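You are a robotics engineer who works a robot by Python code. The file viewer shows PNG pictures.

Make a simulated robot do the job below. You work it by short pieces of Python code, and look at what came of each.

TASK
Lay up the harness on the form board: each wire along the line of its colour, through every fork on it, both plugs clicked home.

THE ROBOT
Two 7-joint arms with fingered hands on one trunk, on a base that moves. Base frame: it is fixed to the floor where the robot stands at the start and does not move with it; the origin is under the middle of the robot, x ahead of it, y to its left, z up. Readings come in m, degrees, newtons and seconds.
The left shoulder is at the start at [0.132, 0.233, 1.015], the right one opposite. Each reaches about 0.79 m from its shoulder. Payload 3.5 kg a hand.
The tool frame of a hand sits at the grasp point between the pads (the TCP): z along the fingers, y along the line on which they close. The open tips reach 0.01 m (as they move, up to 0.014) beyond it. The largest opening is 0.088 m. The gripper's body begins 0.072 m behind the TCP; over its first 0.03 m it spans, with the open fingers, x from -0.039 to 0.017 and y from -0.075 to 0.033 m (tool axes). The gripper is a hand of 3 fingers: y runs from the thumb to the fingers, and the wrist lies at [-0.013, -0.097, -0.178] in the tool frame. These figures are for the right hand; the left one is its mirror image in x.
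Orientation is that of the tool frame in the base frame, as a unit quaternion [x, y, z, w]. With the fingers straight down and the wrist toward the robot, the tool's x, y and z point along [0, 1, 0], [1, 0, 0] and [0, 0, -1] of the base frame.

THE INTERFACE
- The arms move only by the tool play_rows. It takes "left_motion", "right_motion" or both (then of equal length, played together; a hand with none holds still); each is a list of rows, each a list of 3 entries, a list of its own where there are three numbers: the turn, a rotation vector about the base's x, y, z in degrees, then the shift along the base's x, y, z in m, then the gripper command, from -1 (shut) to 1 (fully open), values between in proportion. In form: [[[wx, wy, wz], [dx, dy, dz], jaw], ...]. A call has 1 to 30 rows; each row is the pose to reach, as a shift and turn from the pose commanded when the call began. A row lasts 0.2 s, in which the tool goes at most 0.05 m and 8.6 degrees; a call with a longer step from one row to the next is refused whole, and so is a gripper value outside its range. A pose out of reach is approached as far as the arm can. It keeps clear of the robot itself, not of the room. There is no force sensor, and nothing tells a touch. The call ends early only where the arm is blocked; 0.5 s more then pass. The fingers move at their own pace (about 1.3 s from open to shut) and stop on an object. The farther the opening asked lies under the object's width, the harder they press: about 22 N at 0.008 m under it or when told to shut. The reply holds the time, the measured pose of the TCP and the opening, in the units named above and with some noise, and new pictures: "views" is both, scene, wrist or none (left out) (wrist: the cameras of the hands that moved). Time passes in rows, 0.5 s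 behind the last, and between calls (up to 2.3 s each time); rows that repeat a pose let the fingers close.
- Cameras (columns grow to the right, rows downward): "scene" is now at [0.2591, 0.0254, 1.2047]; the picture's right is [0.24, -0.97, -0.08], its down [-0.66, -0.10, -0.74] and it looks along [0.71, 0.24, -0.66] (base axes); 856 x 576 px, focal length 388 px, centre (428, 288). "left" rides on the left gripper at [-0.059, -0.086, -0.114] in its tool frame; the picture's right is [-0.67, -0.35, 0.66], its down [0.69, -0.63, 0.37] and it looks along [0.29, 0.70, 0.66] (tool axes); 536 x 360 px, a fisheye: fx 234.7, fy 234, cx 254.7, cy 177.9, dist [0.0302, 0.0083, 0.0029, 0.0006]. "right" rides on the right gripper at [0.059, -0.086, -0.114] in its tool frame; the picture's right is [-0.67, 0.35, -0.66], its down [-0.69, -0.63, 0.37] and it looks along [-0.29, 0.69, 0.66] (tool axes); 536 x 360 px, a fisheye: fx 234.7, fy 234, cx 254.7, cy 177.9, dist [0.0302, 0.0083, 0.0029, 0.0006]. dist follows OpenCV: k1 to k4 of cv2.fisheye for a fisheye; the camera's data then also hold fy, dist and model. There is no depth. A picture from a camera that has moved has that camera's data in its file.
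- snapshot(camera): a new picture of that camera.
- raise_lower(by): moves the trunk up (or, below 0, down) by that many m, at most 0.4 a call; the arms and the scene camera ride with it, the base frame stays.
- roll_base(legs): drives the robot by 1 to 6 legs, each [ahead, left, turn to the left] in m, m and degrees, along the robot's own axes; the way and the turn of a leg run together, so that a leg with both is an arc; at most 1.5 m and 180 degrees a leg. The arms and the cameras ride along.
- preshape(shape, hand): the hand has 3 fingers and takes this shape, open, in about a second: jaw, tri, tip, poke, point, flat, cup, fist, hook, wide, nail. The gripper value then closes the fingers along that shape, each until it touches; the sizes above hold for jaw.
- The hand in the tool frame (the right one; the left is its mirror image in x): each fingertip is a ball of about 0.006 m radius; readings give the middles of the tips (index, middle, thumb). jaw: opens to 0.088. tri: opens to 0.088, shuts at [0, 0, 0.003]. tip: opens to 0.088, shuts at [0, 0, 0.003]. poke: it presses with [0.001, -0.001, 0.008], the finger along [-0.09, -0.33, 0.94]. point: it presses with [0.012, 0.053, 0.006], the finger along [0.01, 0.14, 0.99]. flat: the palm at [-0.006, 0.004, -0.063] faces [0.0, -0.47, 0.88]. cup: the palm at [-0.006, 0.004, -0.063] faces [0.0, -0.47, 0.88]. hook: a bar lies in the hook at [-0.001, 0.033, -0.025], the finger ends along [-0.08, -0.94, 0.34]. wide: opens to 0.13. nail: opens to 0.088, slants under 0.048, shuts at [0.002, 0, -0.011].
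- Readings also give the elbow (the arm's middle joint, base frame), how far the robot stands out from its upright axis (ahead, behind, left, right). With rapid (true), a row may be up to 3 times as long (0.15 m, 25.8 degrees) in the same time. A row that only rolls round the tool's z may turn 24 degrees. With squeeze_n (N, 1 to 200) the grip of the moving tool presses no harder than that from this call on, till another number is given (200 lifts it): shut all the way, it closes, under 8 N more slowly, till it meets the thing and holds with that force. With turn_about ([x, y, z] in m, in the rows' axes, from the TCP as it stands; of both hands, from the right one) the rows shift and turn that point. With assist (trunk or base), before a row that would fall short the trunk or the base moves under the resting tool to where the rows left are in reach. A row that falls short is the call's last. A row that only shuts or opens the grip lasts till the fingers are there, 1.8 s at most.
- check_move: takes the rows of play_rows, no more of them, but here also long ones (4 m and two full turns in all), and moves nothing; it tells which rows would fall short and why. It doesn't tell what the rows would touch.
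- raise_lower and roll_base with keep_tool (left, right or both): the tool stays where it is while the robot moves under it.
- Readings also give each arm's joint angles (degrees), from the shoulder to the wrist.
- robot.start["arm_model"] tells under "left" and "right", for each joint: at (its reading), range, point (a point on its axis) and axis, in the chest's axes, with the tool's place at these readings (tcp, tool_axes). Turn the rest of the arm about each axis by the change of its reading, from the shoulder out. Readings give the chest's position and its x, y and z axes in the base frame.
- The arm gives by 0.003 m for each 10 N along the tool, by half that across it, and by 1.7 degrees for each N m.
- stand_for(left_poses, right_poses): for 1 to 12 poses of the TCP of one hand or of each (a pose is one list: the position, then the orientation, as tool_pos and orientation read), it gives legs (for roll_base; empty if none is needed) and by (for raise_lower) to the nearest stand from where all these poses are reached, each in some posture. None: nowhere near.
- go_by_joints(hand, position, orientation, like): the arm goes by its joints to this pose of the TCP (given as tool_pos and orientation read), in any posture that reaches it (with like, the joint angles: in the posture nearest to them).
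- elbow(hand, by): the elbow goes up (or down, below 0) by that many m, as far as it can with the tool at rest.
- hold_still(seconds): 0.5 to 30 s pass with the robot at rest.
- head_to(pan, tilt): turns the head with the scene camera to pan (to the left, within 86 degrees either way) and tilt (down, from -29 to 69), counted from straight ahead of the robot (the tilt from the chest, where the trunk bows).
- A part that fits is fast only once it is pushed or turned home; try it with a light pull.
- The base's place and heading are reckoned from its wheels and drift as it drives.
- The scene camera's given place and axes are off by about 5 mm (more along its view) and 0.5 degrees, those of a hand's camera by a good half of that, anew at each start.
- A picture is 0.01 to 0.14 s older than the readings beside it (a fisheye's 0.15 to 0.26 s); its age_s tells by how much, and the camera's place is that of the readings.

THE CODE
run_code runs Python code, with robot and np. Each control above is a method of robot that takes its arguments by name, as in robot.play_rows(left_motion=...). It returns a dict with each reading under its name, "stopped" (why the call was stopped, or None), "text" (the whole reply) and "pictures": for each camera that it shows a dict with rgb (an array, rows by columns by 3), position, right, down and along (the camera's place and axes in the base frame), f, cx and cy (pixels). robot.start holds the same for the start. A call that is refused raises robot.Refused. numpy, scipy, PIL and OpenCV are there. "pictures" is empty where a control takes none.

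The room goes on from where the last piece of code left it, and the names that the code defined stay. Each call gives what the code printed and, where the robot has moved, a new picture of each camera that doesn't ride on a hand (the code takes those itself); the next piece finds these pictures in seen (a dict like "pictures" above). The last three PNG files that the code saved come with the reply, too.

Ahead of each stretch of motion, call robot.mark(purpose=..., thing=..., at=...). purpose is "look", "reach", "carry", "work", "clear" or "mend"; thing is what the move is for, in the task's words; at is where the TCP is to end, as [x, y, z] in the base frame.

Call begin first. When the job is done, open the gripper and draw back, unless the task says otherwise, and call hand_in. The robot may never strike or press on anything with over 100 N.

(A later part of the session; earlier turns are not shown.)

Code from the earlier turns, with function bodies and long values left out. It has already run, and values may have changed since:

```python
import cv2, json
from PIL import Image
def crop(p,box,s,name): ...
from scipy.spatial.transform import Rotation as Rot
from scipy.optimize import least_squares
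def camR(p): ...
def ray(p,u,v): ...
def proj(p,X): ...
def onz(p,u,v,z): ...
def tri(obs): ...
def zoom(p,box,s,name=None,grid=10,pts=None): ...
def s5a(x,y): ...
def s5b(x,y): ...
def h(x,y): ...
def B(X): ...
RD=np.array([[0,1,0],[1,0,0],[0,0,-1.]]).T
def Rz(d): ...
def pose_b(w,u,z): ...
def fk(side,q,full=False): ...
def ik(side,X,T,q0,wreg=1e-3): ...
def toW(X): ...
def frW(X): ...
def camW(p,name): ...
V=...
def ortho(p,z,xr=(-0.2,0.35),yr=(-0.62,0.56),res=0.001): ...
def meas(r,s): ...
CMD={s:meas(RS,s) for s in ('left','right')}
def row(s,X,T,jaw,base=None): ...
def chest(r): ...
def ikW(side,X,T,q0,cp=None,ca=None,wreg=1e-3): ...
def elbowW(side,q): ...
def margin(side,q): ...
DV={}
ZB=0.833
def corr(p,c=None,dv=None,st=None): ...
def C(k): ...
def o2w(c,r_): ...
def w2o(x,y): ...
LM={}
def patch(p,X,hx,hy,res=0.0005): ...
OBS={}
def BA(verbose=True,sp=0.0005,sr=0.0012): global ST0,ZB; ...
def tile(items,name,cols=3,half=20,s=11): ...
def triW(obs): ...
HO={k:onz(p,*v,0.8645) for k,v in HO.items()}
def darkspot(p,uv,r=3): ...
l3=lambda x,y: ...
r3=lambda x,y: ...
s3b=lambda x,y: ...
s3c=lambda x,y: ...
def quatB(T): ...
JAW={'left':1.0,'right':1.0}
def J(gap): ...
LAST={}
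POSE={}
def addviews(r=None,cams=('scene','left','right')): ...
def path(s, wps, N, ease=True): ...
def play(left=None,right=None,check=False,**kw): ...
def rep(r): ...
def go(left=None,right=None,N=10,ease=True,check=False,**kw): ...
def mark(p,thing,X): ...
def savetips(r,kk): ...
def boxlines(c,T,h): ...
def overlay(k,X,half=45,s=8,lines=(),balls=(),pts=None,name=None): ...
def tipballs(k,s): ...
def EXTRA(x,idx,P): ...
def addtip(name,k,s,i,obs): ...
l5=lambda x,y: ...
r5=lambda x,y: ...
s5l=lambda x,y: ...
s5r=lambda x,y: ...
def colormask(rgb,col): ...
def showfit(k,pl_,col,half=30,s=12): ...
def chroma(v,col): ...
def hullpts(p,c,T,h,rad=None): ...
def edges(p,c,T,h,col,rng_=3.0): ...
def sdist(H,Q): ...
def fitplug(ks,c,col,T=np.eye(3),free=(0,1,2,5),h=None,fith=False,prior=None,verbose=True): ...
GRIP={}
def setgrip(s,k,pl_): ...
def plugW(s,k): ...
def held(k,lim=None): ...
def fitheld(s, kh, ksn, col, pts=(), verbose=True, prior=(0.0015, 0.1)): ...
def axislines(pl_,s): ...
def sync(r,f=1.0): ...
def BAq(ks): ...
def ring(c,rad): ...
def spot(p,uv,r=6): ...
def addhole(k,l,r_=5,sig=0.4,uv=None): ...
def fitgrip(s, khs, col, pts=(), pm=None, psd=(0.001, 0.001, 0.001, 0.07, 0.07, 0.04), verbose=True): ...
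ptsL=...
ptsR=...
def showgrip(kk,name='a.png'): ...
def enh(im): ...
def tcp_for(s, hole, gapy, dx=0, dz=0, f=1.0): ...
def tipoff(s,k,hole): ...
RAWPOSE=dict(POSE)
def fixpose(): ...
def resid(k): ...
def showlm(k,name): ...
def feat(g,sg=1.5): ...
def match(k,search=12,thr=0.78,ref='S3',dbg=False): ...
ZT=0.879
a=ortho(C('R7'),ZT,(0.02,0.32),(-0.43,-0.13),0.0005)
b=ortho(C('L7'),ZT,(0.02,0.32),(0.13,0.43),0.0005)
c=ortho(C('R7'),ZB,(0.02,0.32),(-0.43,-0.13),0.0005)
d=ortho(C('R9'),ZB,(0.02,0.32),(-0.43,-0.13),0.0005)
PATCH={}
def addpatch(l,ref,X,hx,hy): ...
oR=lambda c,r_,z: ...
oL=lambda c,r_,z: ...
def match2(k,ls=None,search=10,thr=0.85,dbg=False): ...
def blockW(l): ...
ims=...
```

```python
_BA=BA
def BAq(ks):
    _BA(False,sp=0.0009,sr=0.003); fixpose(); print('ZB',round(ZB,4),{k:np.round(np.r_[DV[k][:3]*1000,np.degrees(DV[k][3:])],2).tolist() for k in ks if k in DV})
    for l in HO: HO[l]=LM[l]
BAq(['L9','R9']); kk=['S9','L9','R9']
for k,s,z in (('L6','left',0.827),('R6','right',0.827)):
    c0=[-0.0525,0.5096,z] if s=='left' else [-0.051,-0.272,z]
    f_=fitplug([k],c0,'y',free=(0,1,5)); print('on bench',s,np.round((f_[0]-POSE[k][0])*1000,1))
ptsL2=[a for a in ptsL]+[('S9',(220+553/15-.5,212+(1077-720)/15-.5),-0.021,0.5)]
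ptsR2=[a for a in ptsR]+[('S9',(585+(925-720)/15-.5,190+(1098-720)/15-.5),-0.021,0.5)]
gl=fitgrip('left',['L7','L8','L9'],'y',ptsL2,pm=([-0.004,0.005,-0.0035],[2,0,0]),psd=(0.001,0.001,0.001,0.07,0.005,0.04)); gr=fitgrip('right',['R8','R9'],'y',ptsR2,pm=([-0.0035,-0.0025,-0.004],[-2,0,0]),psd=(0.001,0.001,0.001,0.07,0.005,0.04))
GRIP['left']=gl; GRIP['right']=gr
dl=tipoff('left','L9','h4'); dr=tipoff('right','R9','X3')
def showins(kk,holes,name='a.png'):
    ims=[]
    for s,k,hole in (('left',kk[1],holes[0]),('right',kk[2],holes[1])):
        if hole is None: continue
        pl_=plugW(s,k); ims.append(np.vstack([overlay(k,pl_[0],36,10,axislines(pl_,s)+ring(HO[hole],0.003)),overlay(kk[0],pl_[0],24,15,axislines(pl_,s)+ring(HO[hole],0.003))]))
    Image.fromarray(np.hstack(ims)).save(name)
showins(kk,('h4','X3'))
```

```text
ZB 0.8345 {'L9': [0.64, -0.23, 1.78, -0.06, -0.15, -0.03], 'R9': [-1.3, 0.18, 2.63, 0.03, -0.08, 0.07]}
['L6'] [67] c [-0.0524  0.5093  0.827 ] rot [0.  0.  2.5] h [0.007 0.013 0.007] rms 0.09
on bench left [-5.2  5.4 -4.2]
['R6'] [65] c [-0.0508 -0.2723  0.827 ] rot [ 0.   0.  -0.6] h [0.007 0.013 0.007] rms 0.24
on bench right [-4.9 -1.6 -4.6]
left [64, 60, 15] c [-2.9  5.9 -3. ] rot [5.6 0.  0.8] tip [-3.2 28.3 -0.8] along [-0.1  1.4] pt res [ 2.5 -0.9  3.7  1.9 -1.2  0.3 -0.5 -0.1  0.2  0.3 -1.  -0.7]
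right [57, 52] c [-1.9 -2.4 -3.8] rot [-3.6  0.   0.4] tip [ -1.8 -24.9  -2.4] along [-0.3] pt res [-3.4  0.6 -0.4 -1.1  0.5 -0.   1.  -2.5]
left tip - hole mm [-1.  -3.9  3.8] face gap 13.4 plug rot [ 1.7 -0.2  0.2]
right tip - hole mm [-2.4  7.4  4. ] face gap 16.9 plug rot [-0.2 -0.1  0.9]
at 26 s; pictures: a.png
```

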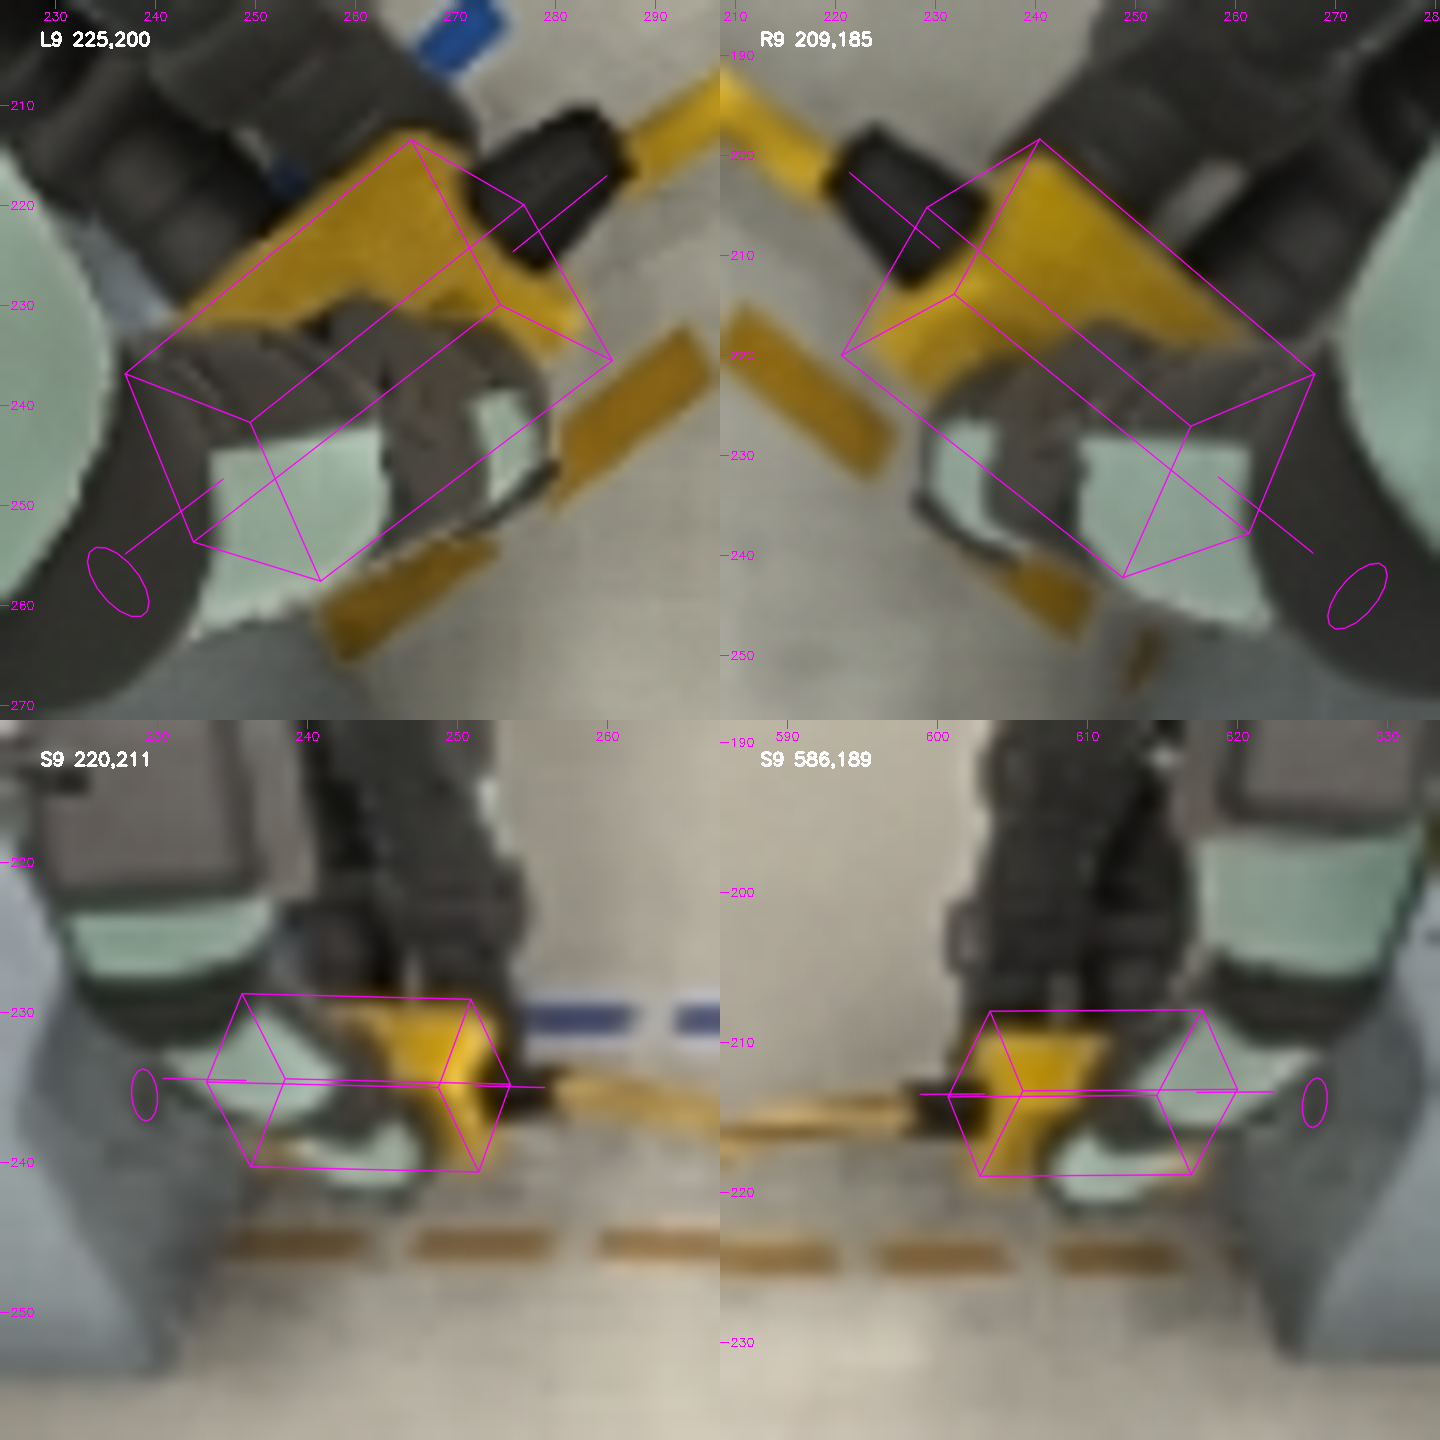

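```python
MT={}
for s,c in (('left','L'),('right','R')):
    A=[]
    for k in sorted(RAWPOSE):
        if k[0]!=c or k[1:]=='10': continue
        X,T=RAWPOSE[k]; A.append((T.T@(V[k]['position']-X),Rot.from_matrix(T.T@camR(V[k]))))
        print(k,np.round(A[-1][0]*1000,1),np.round((A[-1][1]*A[0][1].inv()).as_rotvec(degrees=True),2))
    MT[s]=(np.mean([a[0] for a in A],0),Rot.concatenate([a[1] for a in A]).mean().as_matrix())
print(MT['left'][0],MT['right'][0]); print(V['L9'].get('age_s'),V['L8'].get('age_s'))
```

```text
L5 [ -58.7  -83.5 -113.6] [0. 0. 0.]
L6 [ -57.7  -86.7 -114.8] [0.03 0.13 0.02]
L7 [ -57.2  -86.8 -115.5] [-0.23  0.01  0.16]
L8 [ -57.7  -85.2 -114.4] [0.   0.16 0.02]
L9 [ -59.   -84.6 -116.2] [-0.14  0.15 -0.11]
R4 [  59.8  -85.6 -114. ] [0. 0. 0.]
R5 [  59.7  -86.1 -113.2] [-0.08  0.09  0.11]
R6 [  60.2  -87.5 -112.9] [-0.09  0.24  0.06]
R7 [  59.5  -87.4 -113.6] [-0.25 -0.06  0.02]
R8 [  59.7  -86.2 -113.4] [-0.2  -0.02  0.04]
R9 [  59.2  -84.6 -113.2] [-0.12  0.24  0.16]
[-0.0581 -0.0854 -0.1149] [ 0.0597 -0.0862 -0.1134]
0.228 0.253
at 26 s; pictures: none, as the robot has not moved
```

```python
def fixpose():
    for k in list(POSE):
        RAWPOSE.setdefault(k,POSE[k]); s='left' if k[0]=='L' else 'right'; p=V[k]
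        T=camR(p)@MT[s][1].T; X=p['position']-T@MT[s][0]
        dv=DV.get(k,np.zeros(6)); cp=corr(p)['position']; Q=Rot.from_rotvec(dv[3:]).as_matrix()
        POSE[k]=(cp+dv[:3]+Q@(X-cp),Q@T)
def locate(k,sp=0.0015,sr=0.004):
    # pose of one picture against the fixed map
    for it in range(2):
        got=match2(k,search=14 if it==0 else 6)
        ls=[l for (q,l) in OBS if q==k]
        if not ls: print(k,'no landmarks'); return
        P=np.array([LM[l] for l in ls]); o=np.array([OBS[(k,l)] for l in ls])
        f=lambda x:np.r_[((np.atleast_2d(proj(corr(V[k],dv=x*0.001),P))-o[:,:2])/o[:,2:]).ravel(),x*0.001/np.array([sp]*3+[sr]*3)]
        s=least_squares(f,np.zeros(6),loss='soft_l1',f_scale=1.5); DV[k]=s.x*0.001
    print(k,len(ls),'dv',np.round(DV[k][:3]*1000,1),np.round(np.degrees(DV[k][3:]),2),'rms',round(float(np.sqrt(np.mean(s.fun[:-6]**2))),2))
def look(wait=True,cams=('scene','left','right')):
    r=robot.hold_still(seconds=0.5) if wait else LAST['r']
    if wait: LAST['r']=r; rep(r)
    kk=addviews(r,cams); savetips(r,kk)
    for k in kk: locate(k)
    fixpose()
    for k in kk:
        if k in POSE: s='left' if k[0]=='L' else 'right'; print(' ',k,'seen TCP',POSE[k][0],'vs reading',np.round((POSE[k][0]-RAWPOSE[k][0])*1000,1),'vs cmd',np.round((POSE[k][0]-CMD[s][0])*1000,1),np.round(Rot.from_matrix(POSE[k][1]@CMD[s][1].T).as_rotvec(degrees=True),2))
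    return kk
kk=look(); print(kk); print(POSE['L9'][0],POSE['R9'][0])
```

```text
t 26.3 stopped: None chest [-0.4909  0.0003  1.1527]
  left [0.1066 0.3133 0.8654] err mm [-1.8  2.4  0.4] deg [ 0.1  -0.08 -0.43] gap 0.0064 q [67, 68, -70, 87, 74, -50, 60]
  right [ 0.1658 -0.3333  0.8657] err mm [ 0.4 -0.1 -1.2] deg [-0.04  0.05 -0.16] gap 0.0066 q [61, 54, -49, 64, 78, -59, 40]
S11 38 dv [ 0.  -0.2  0.2] [-0.    0.01  0.  ] rms 0.28
L11 13 dv [ 0.2 -0.1 -1.1] [-0.06 -0.07 -0.05] rms 0.37
R11 8 dv [-1.1  0.2 -0.8] [ 0.03 -0.02  0.11] rms 0.28
  L11 seen TCP [0.1077 0.3124 0.8659] vs reading [ 1.1 -0.8  0.5] vs cmd [-0.7  1.6  0.9] [ 0.1  -0.19 -0.33]
  R11 seen TCP [ 0.1664 -0.3331  0.8646] vs reading [ 0.6  0.2 -1.1] vs cmd [ 0.9  0.1 -2.3] [ 0.11  0.03 -0.02]
['S11', 'L11', 'R11']
[0.1081 0.3122 0.8686] [ 0.1663 -0.333   0.8679]
at 26 s; pictures: scene
```

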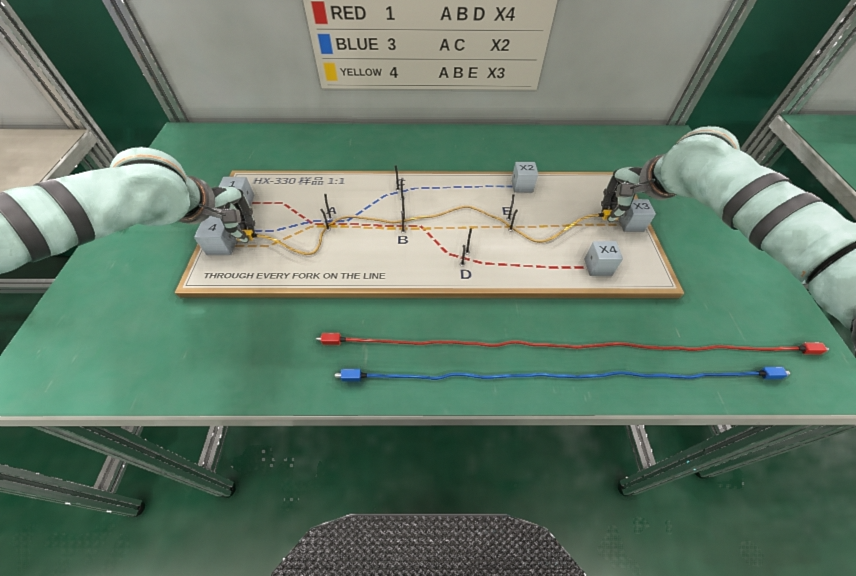

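```python
held('L11'); held('R11')
for k,s,z in (('L6','left',0.827),('R6','right',0.827)):
    c0=[-0.0525,0.5096,z] if s=='left' else [-0.051,-0.272,z]
    f_=fitplug([k],c0,'y',free=(0,1,5),verbose=False); print('on bench',s,np.round((f_[0]-POSE[k][0])*1000,1),np.round(np.degrees(Rot.from_matrix(f_[1]).as_rotvec()),1))
for psd in ((0.001,0.001,0.001,0.05,0.005,0.05),(0.003,0.003,0.003,0.2,0.005,0.2)):
    gl=fitgrip('left',['L7','L8','L11'],'y',[],pm=([-0.004,0.005,-0.0035],[1,0,-1]),psd=psd); gr=fitgrip('right',['R8','R11'],'y',[],pm=([-0.0035,-0.002,-0.004],[-1,0,1]),psd=psd)
gl=fitgrip('left',['L7','L8','L11'],'y',[],pm=([-0.004,0.005,-0.0035],[2,0,-1]),psd=(0.0007,0.001,0.0007,0.03,0.005,0.03)); gr=fitgrip('right',['R8','R11'],'y',[],pm=([-0.0035,-0.002,-0.004],[-1,0,1]),psd=(0.0007,0.001,0.0007,0.03,0.005,0.03))
GRIP['left']=gl; GRIP['right']=gr
dl=tipoff('left','L11','h4'); dr=tipoff('right','R11','X3'); showins(kk,('h4','X3'))
```

```text
on bench left [-3.6  5.  -4. ] [0.  0.  2.5]
on bench right [-3.6 -2.4 -3.9] [ 0.   0.  -0.6]
left [59, 59, 59] c [-2.3  5.5 -3.4] rot [ 5.1  0.1 -0.1] tip [-2.2 27.9 -1.4] along [] pt res []
right [55, 53] c [-2.6 -2.3 -3.9] rot [-2.2  0.   0.7] tip [ -2.3 -24.8  -3.1] along [] pt res []
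left [60, 60, 60] c [-1.3  6.2 -4.7] rot [8.6 0.1 2.3] tip [-2.2 28.4 -1.3] along [] pt res []
right [56, 54] c [-1.3 -3.  -5.5] rot [-3.9  0.  -0.5] tip [ -1.6 -25.5  -3.9] along [] pt res []
left [59, 59, 59] c [-2.3  5.4 -3.4] rot [ 3.8  0.  -1. ] tip [-1.9 27.8 -1.8] along [] pt res []
right [55, 52] c [-2.8 -2.2 -3.8] rot [-1.7  0.   1.1] tip [ -2.3 -24.7  -3.1] along [] pt res []
left tip - hole mm [ 0.5 -4.7  1.6] face gap 14.2 plug rot [ 0.1 -0.2 -1.5]
right tip - hole mm [-1.5  7.3 -0.6] face gap 16.8 plug rot [1.9 0.  1.5]
at 26 s; pictures: a.png
```

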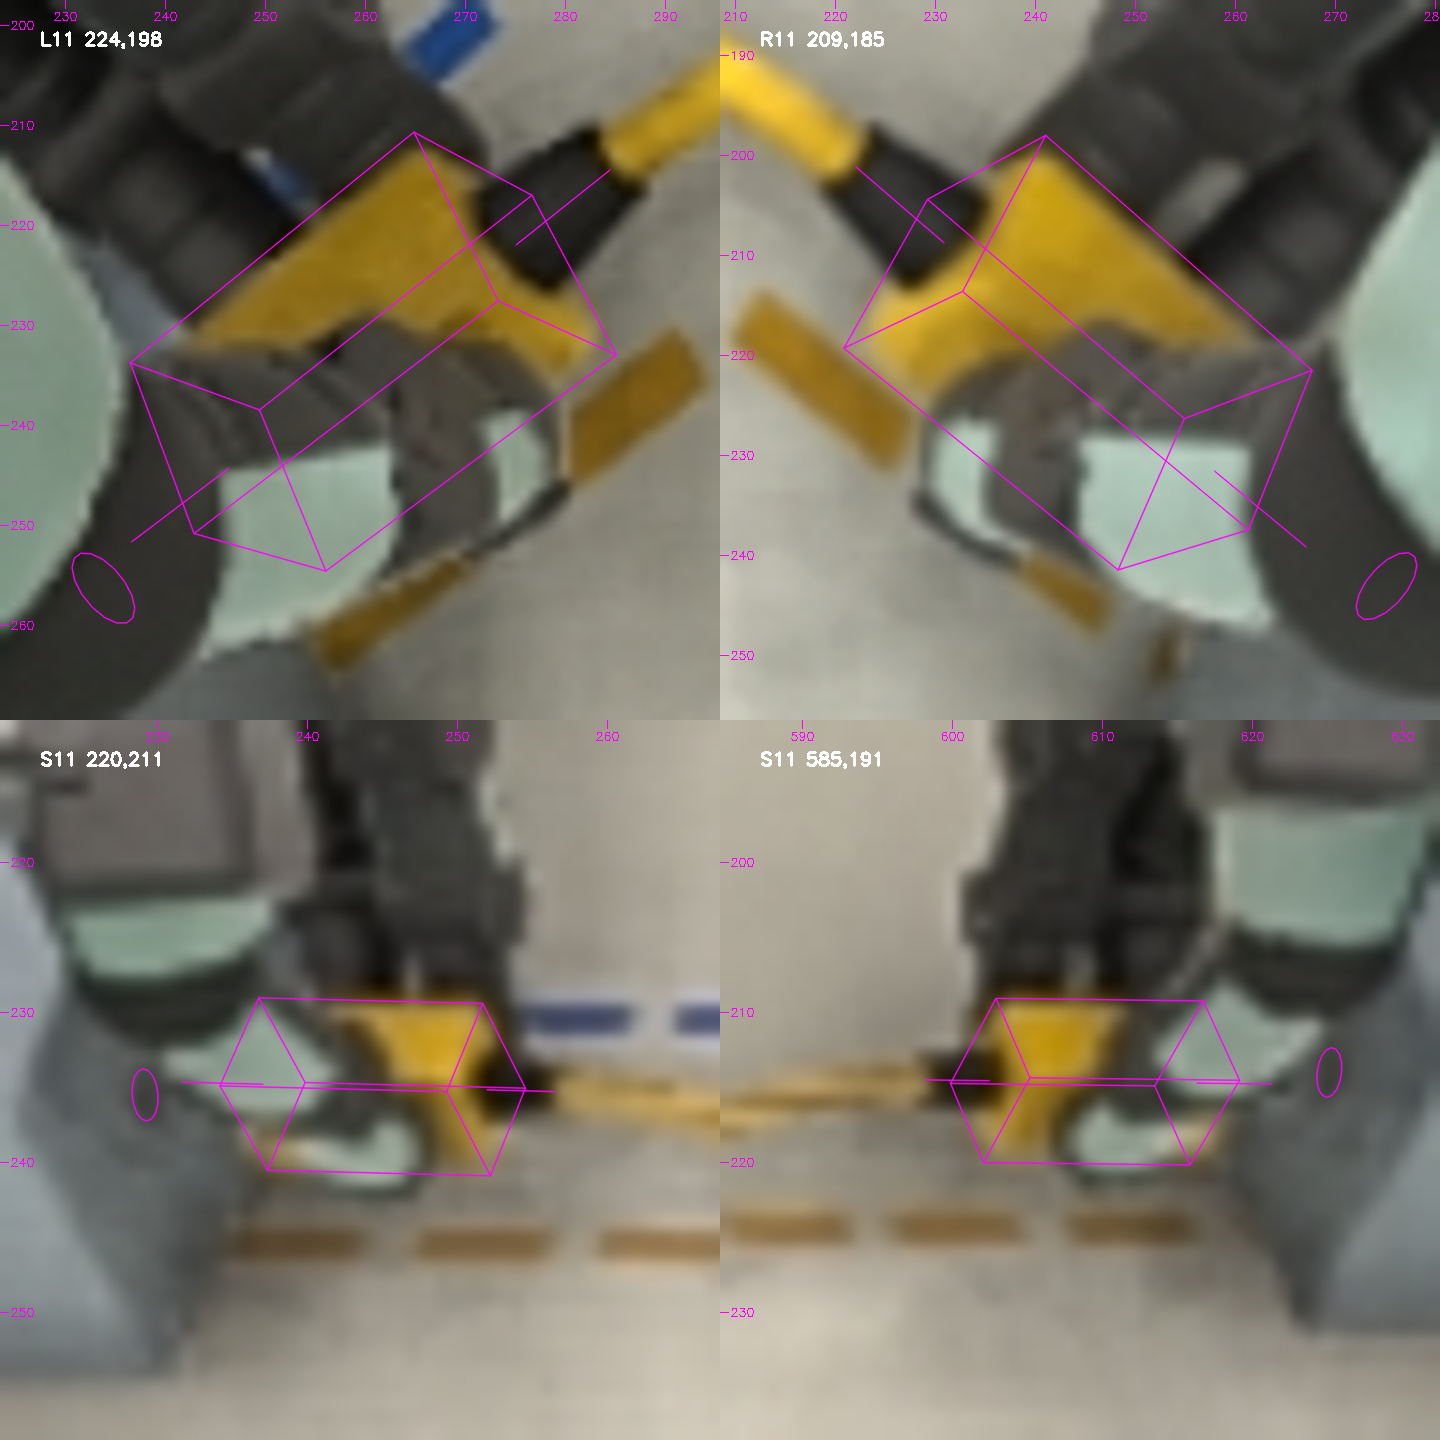

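```python
def ins_rows(s,d,gap_to,n=5,hold=2):
    sg=1 if s=='left' else -1; X0,T0=CMD[s]; gap=-sg*d[1]+9.5; out=[]
    for i in range(1,n+1):
        a=min(1,i/1.5); out.append((X0+np.array([-d[0]*a,sg*(gap-gap_to)*(i/n)**1.3,-d[2]*a])/1000,T0,-1))
    return out+[out[-1]]*hold
mark('work','yellow plugs into header 4 and holder X3',CMD['left'][0]+[0,0.014,0])
r=play(ins_rows('left',dl,5.5),ins_rows('right',dr,5.5)); print(r['left_fingertips'],r['right_fingertips'])
def check(holes,col,wait=False,update=False,name='a.png'):
    kk=look(wait); out={}
    for s,k,hole in (('left',kk[1],holes[0]),('right',kk[2],holes[1])):
        if hole is None: continue
        held(k); g0=GRIP[s]; g=fitgrip(s,[k],col,[],psd=(0.001,0.003,0.001,0.04,0.005,0.04),verbose=False)
        print(' ',s,'in-hand shift mm',np.round(RD@(g[0]-g0[0])*1000,1),'deg',np.round(Rot.from_matrix(RD@g[1]@g0[1].T@RD.T).as_rotvec(degrees=True),1))
        GRIP[s]=g; out[s]=tipoff(s,k,hole); out[s+'_g']=g0
    showins(kk,holes,name)
    if not update:
        for s in ('left','right'):
            if s in out: GRIP[s]=out[s+'_g']
    return kk,out
kk,o=check(('h4','X3'),'y')
```

```text
t 27.8 stopped: None chest [-0.4902  0.0011  1.1529]
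  left [0.107  0.32   0.8647] err mm [-0.9  0.4  1.3] deg [-0.08 -0.21 -0.36] gap 0.0064 q [66, 68, -70, 86, 75, -49, 59]
  right [ 0.1677 -0.344   0.8671] err mm [ 0.8  0.5 -0.4] deg [ 0.05  0.12 -0.  ] gap 0.0057 q [61, 54, -48, 62, 80, -58, 37]
[[-0.0057, 0.0079, 0.0039], [0.0091, 0.0091, 0.0025], [-0.0016, -0.0115, 0.002]] [[0.0055, 0.006, 0.0034], [-0.0106, 0.0071, 0.0026], [0.001, -0.0137, 0.0021]]
S12 35 dv [ 0.  -0.3  0.2] [-0.    0.01  0.  ] rms 0.29
L12 12 dv [ 1.   1.  -0.8] [ 0.02 -0.09  0.03] rms 0.21
R12 9 dv [-0.3  2.  -0.7] [-0.09 -0.04  0.04] rms 0.48
  L12 seen TCP [0.1073 0.3193 0.8641] vs reading [ 0.3 -0.7 -0.6] vs cmd [-0.6 -0.3  0.7] [-0.01 -0.2  -0.42]
  R12 seen TCP [ 0.1683 -0.3428  0.866 ] vs reading [ 0.6  1.2 -1.1] vs cmd [ 1.4  1.7 -1.5] [ 0.11 -0.09 -0.09]
  left in-hand shift mm [ 0.1 -0.8 -0.1] deg [2.1 0.  1.4]
left tip - hole mm [-0.3  1.3  0.5] face gap 8.2 plug rot [ 2.1 -0.1 -0.2]
  right in-hand shift mm [ 0.1 -0.  -0.5] deg [-1.  -0.  -0.8]
right tip - hole mm [ 0.3 -2.4  0.7] face gap 7.1 plug rot [ 0.8 -0.1  0.7]
at 28 s; pictures: scene, a.png
```

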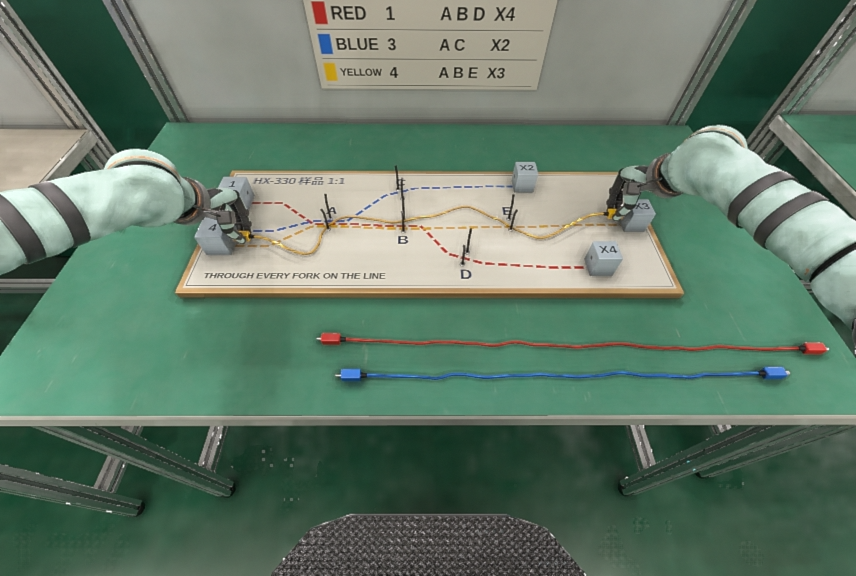

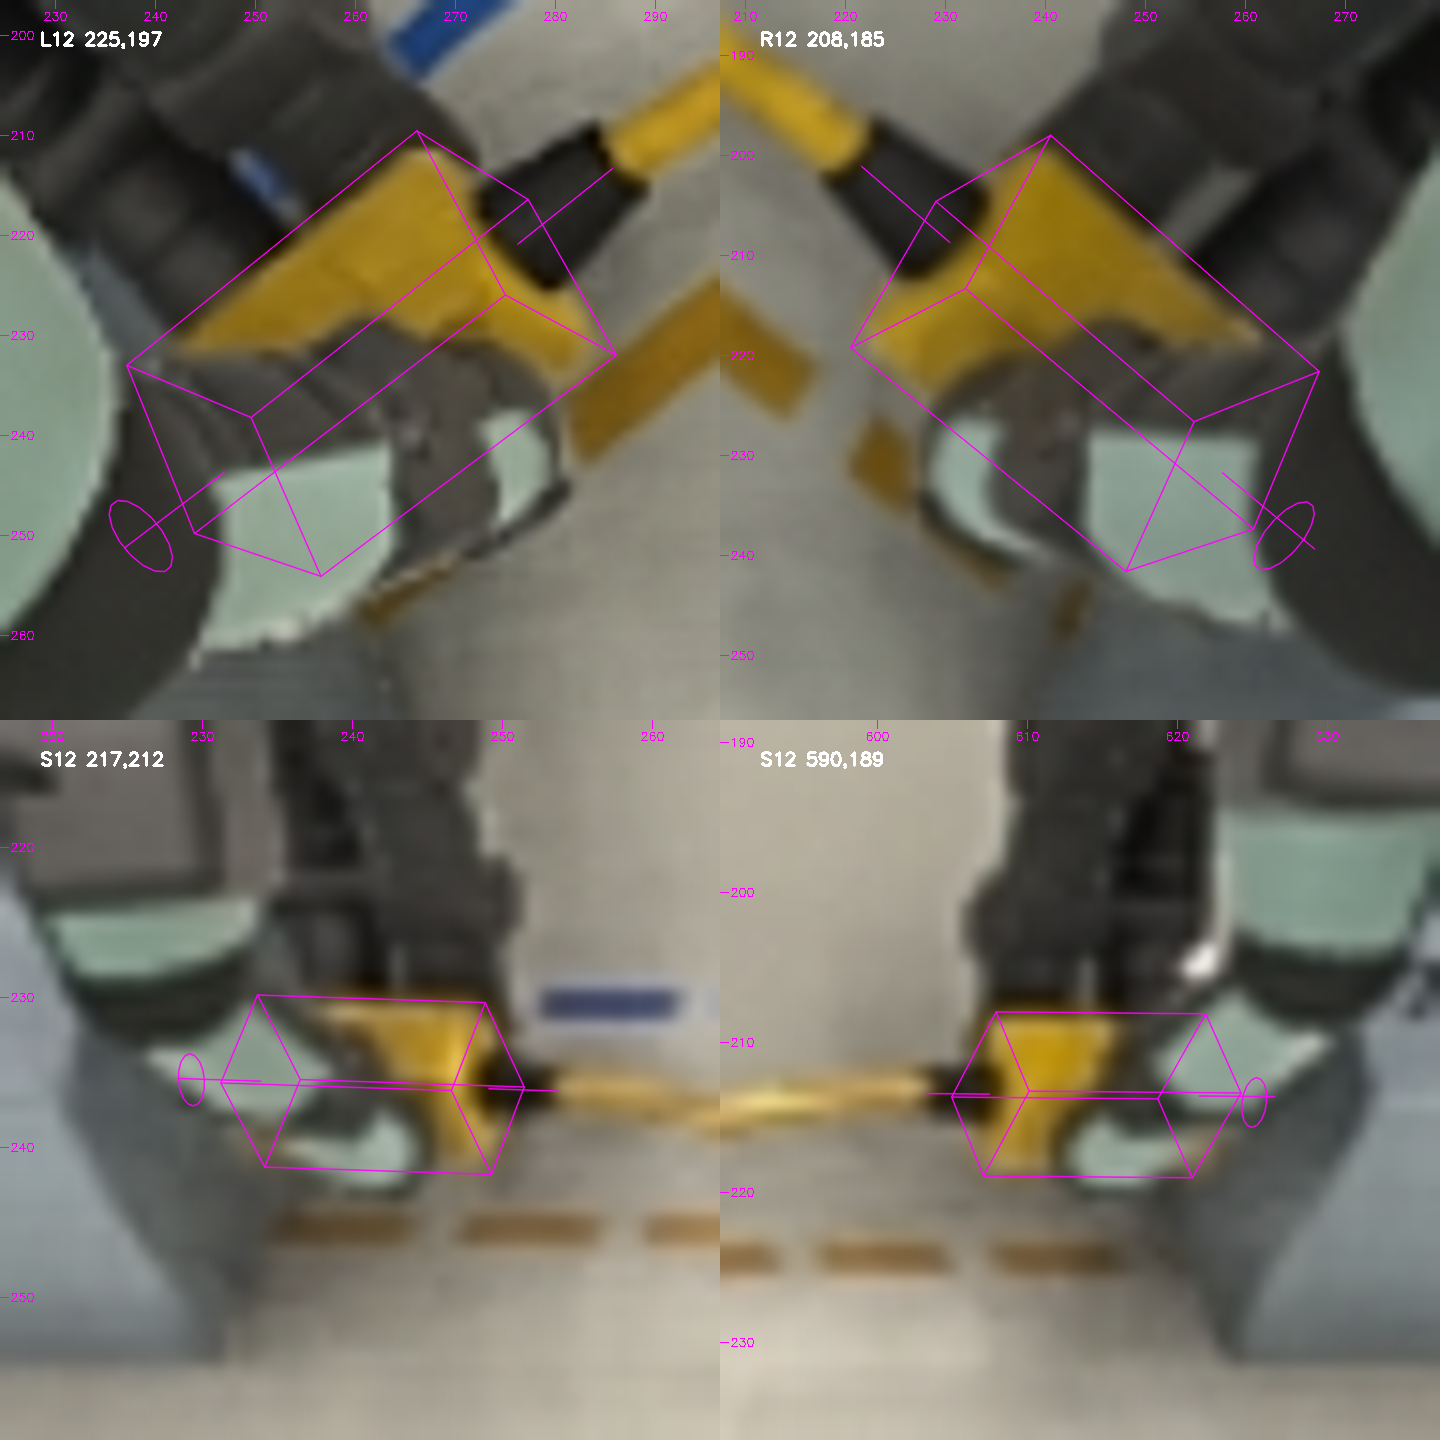

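```python
def push(dl=None,dr=None,n=3,hold=2):
    P={}
    for s,d in (('left',dl),('right',dr)):
        if d is None: P[s]=None; continue
        X0,T0=CMD[s]; P[s]=[(X0+np.array(d)/1000*min(1,i/n),T0,JAW[s]) for i in range(1,n+hold+1)]
    r=play(P['left'],P['right']); print('  ',r['left_fingertips'],r['right_fingertips']); return r
r=push([0,4,0],[0,-4,0]); kk,o=check(('h4','X3'),'y')
```

```text
t 28.9 stopped: None chest [-0.4897  0.0011  1.1529]
  left [0.1086 0.3223 0.8656] err mm [ 0.8 -1.3  2.2] deg [-0.24 -0.19 -0.52] gap 0.0064 q [66, 69, -70, 86, 76, -49, 58]
  right [ 0.1664 -0.3454  0.8658] err mm [-0.4  3.1 -1.7] deg [ 0.28 -0.   -0.01] gap 0.0058 q [61, 54, -48, 62, 80, -58, 36]
   [[-0.0033, 0.0072, 0.0041], [0.0091, 0.0091, 0.0025], [-0.002, -0.0118, 0.0007]] [[0.0055, 0.006, 0.0034], [-0.0106, 0.0071, 0.0026], [0.001, -0.0137, 0.0021]]
S13 36 dv [ 0.  -0.3  0.1] [-0.    0.01 -0.  ] rms 0.31
L13 12 dv [ 0.7  0.1 -0.5] [ 0.01 -0.08  0.12] rms 0.21
R13 9 dv [-1.9  0.8 -1.6] [-0.03 -0.06  0.01] rms 0.53
  L13 seen TCP [0.1081 0.3219 0.8645] vs reading [-0.5 -0.3 -1.1] vs cmd [ 0.3 -1.7  1.1] [-0.13 -0.24 -0.49]
  R13 seen TCP [ 0.1679 -0.3449  0.8655] vs reading [ 1.5  0.5 -0.3] vs cmd [ 1.   3.6 -2. ] [ 0.26 -0.05 -0.02]
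  left in-hand shift mm [ 0.8 -0.9 -0.9] deg [ 1.2 -0.   3.7]
left tip - hole mm [ 0.3  3.8 -0.2] face gap 5.7 plug rot [ 1.  -0.   2.1]
  right in-hand shift mm [ 0.2  0.4 -0.5] deg [-1.3  0.  -0.5]
right tip - hole mm [ 0.  -4.   0.2] face gap 5.5 plug rot [ 0.8 -0.   1. ]
at 29 s; pictures: scene, a.png
```

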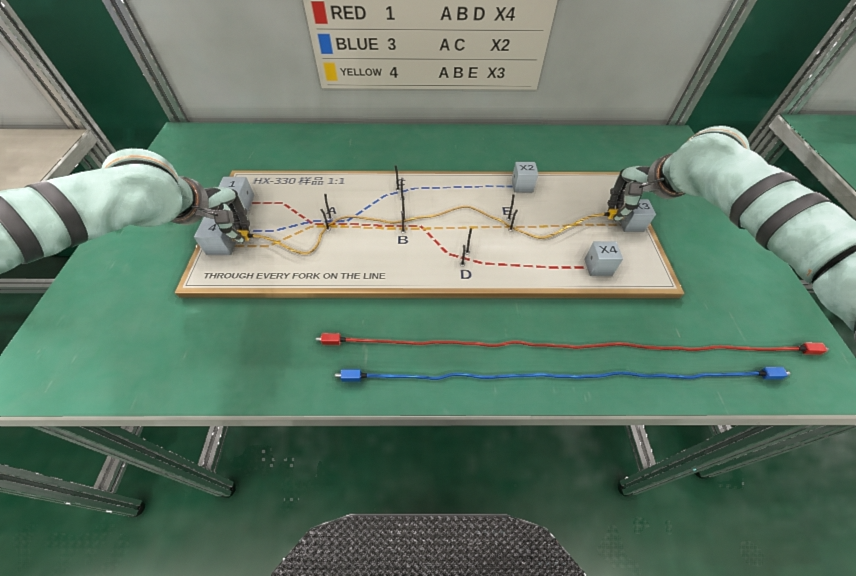

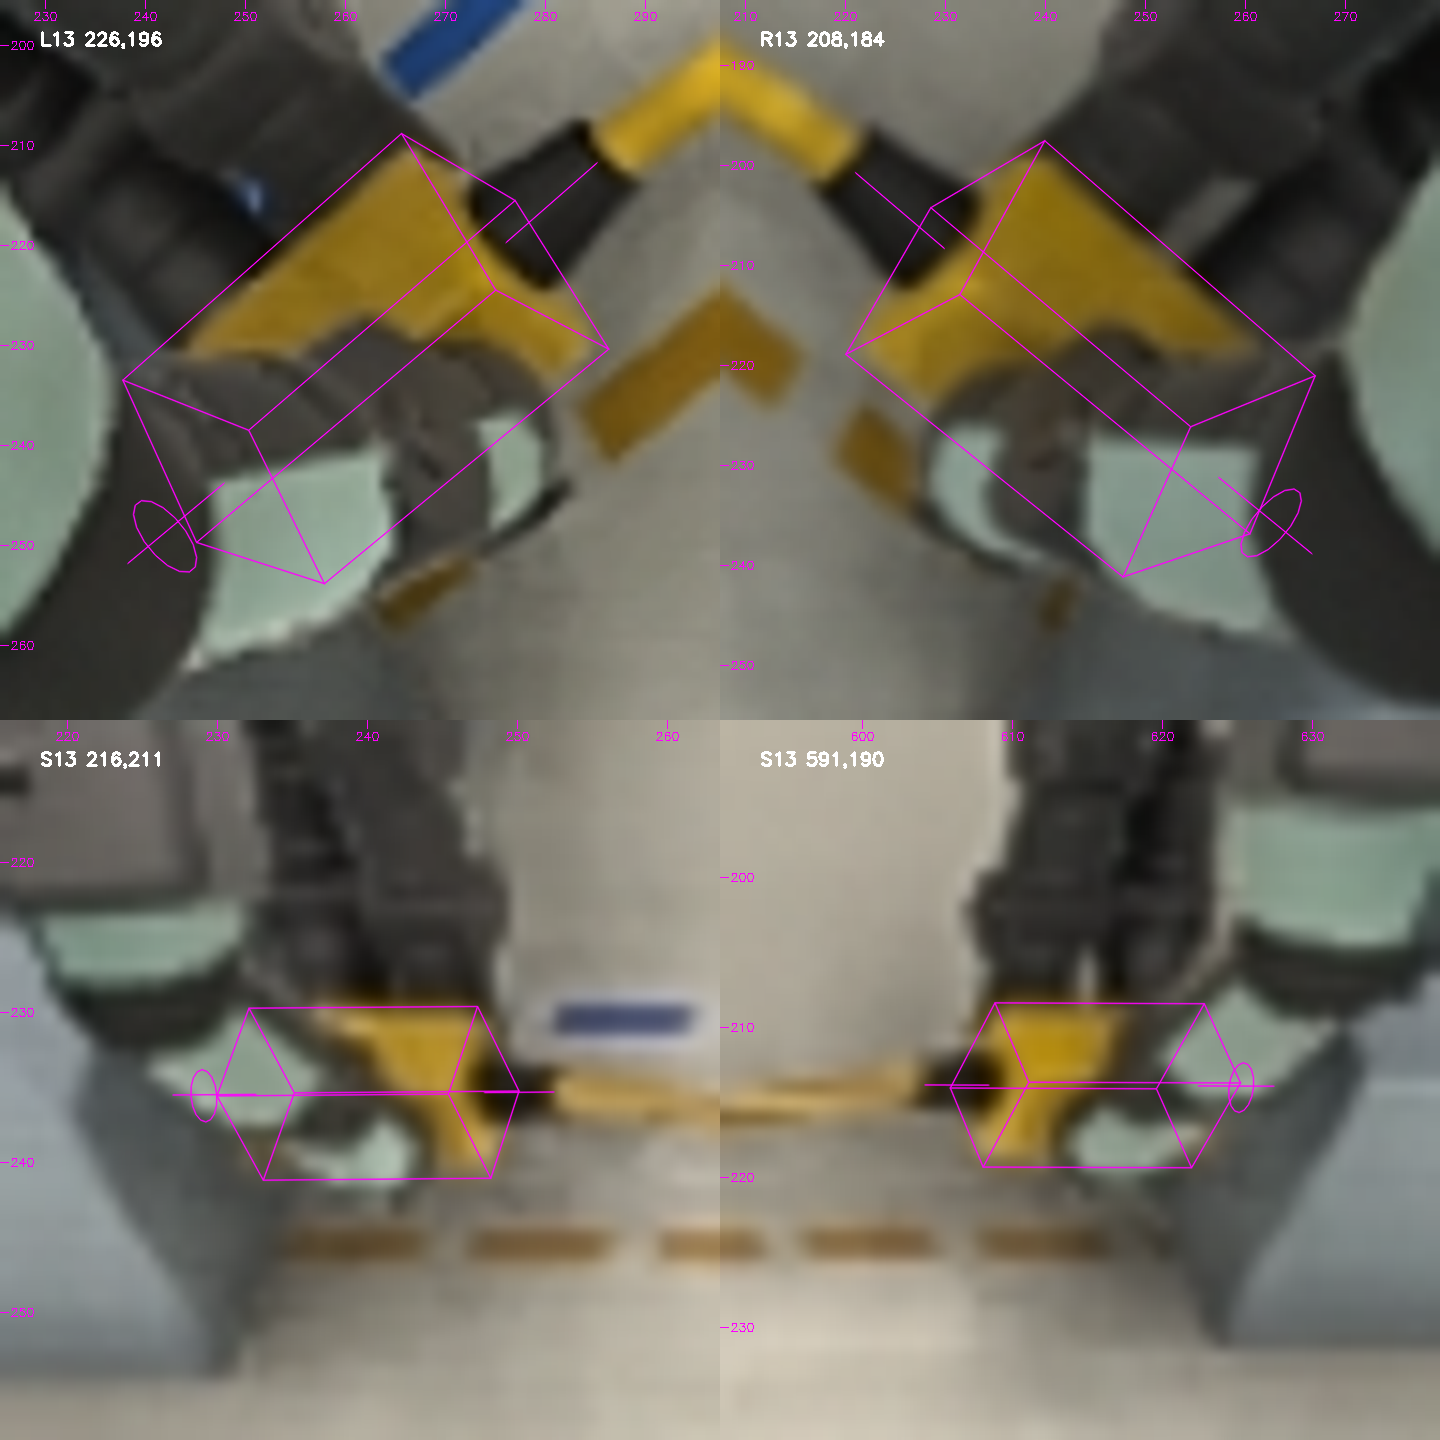

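```python
r=push([0,4,0],[0,-4,0]); kk,o=check(('h4','X3'),'y')
```

```text
t 30.0 stopped: None chest [-0.489   0.0007  1.1517]
  left [0.1069 0.3269 0.8651] err mm [-1.  -0.7  1.7] deg [-0.24 -0.19 -0.52] gap 0.0064 q [66, 69, -70, 86, 76, -48, 57]
  right [ 0.1669 -0.3493  0.8661] err mm [-0.   3.2 -1.4] deg [0.3  0.16 0.09] gap 0.0058 q [61, 54, -48, 62, 80, -58, 35]
   [[-0.0033, 0.0072, 0.0041], [0.0091, 0.0091, 0.0025], [-0.0006, -0.0118, 0.002]] [[0.0055, 0.006, 0.0034], [-0.0106, 0.0071, 0.0026], [-0.0007, -0.0145, 0.002]]
S14 34 dv [ 0.1 -0.3  0.2] [0.   0.02 0.  ] rms 0.25
L14 12 dv [-0.3  0.9 -0.8] [ 0.01 -0.11  0.02] rms 0.26
R14 9 dv [ 0.2  2.1 -0.4] [-0.07 -0.01 -0.07] rms 0.54
  L14 seen TCP [0.1077 0.3263 0.8642] vs reading [ 0.9 -0.6 -0.9] vs cmd [-0.1 -1.3  0.8] [-0.18 -0.21 -0.53]
  R14 seen TCP [ 0.1675 -0.349   0.8662] vs reading [0.7 0.3 0.1] vs cmd [ 0.6  3.5 -1.3] [ 0.17 -0.05  0.03]
  left in-hand shift mm [ 0.7 -0.8 -0.8] deg [ 1.7 -0.   3.1]
left tip - hole mm [ 0.1  8.3 -0.3] face gap 1.2 plug rot [ 1.5 -0.   1.4]
  right in-hand shift mm [ 0.3  0.5 -0.6] deg [-1.1 -0.  -0.9]
right tip - hole mm [-0.3 -8.1  0.8] face gap 1.4 plug rot [ 0.8 -0.   0.7]
at 30 s; pictures: scene, a.png
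```

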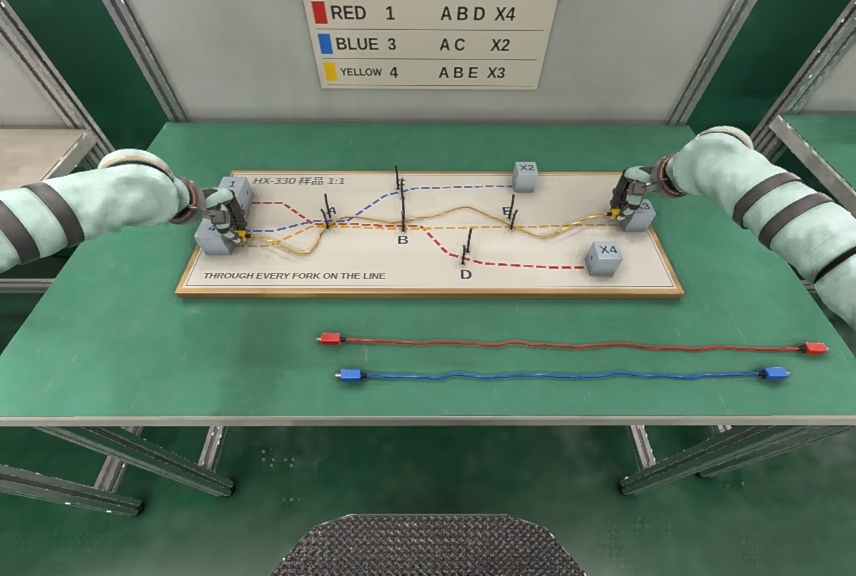

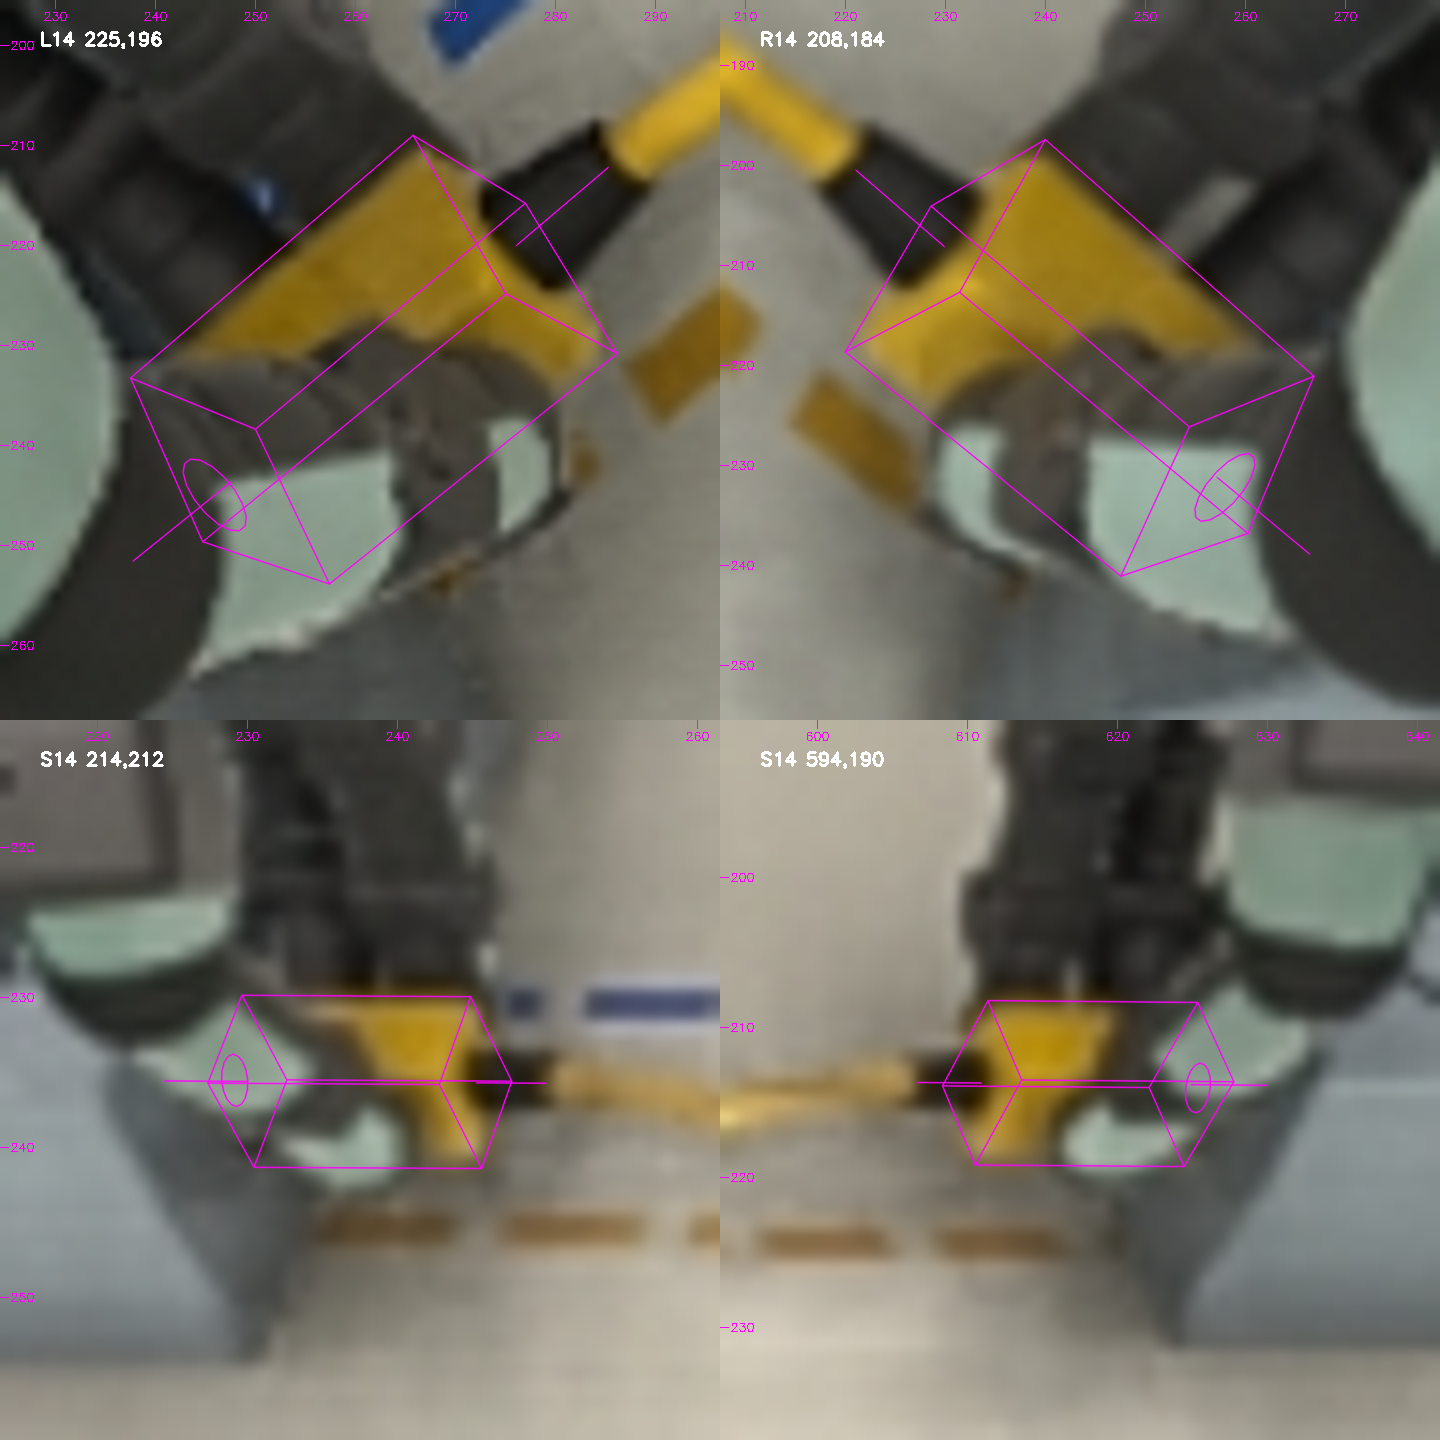

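```python
r=push([0,4,0],[0,-4,0]); kk,o=check(('h4','X3'),'y')
```

```text
t 31.2 stopped: None chest [-0.4894  0.0007  1.1517]
  left [0.108  0.3288 0.8656] err mm [ 0.1 -2.8  2.2] deg [-0.3  -0.09 -0.36] gap 0.0063 q [66, 69, -70, 85, 76, -48, 57]
  right [ 0.1662 -0.3509  0.866 ] err mm [-0.7  5.6 -1.5] deg [0.37 0.06 0.25] gap 0.0058 q [61, 54, -48, 61, 81, -58, 34]
   [[-0.006, 0.008, 0.0041], [0.0085, 0.0079, 0.0037], [-0.0015, -0.0114, 0.0009]] [[0.0057, 0.0066, 0.0021], [-0.0106, 0.0071, 0.0026], [0.0018, -0.0143, 0.0016]]
S15 35 dv [ 0.  -0.3  0.1] [-0.    0.01  0.  ] rms 0.28
L15 11 dv [-0.2  0.7 -1.2] [ 0.01 -0.12  0.01] rms 0.17
R15 9 dv [-0.9  1.6  0.3] [-0.07 -0.01 -0.15] rms 0.52
  L15 seen TCP [0.1079 0.3278 0.8644] vs reading [-0.1 -1.  -1.2] vs cmd [ 0.1 -3.8  1. ] [-0.15 -0.18 -0.3 ]
  R15 seen TCP [ 0.1678 -0.3502  0.8656] vs reading [ 1.7  0.7 -0.4] vs cmd [ 0.9  6.3 -1.9] [ 0.31 -0.12  0.09]
  left in-hand shift mm [ 0.5 -2.3 -0.8] deg [ 0.6 -0.   1.6]
left tip - hole mm [ 0.5  8.2 -0.4] face gap 1.3 plug rot [ 0.4 -0.1  0.1]
  right in-hand shift mm [ 0.3  1.3 -0.7] deg [-1.5 -0.  -0.6]
right tip - hole mm [ 0.1 -8.4  0.3] face gap 1.1 plug rot [ 0.5 -0.1  1.1]
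at 31 s; pictures: scene, a.png
```

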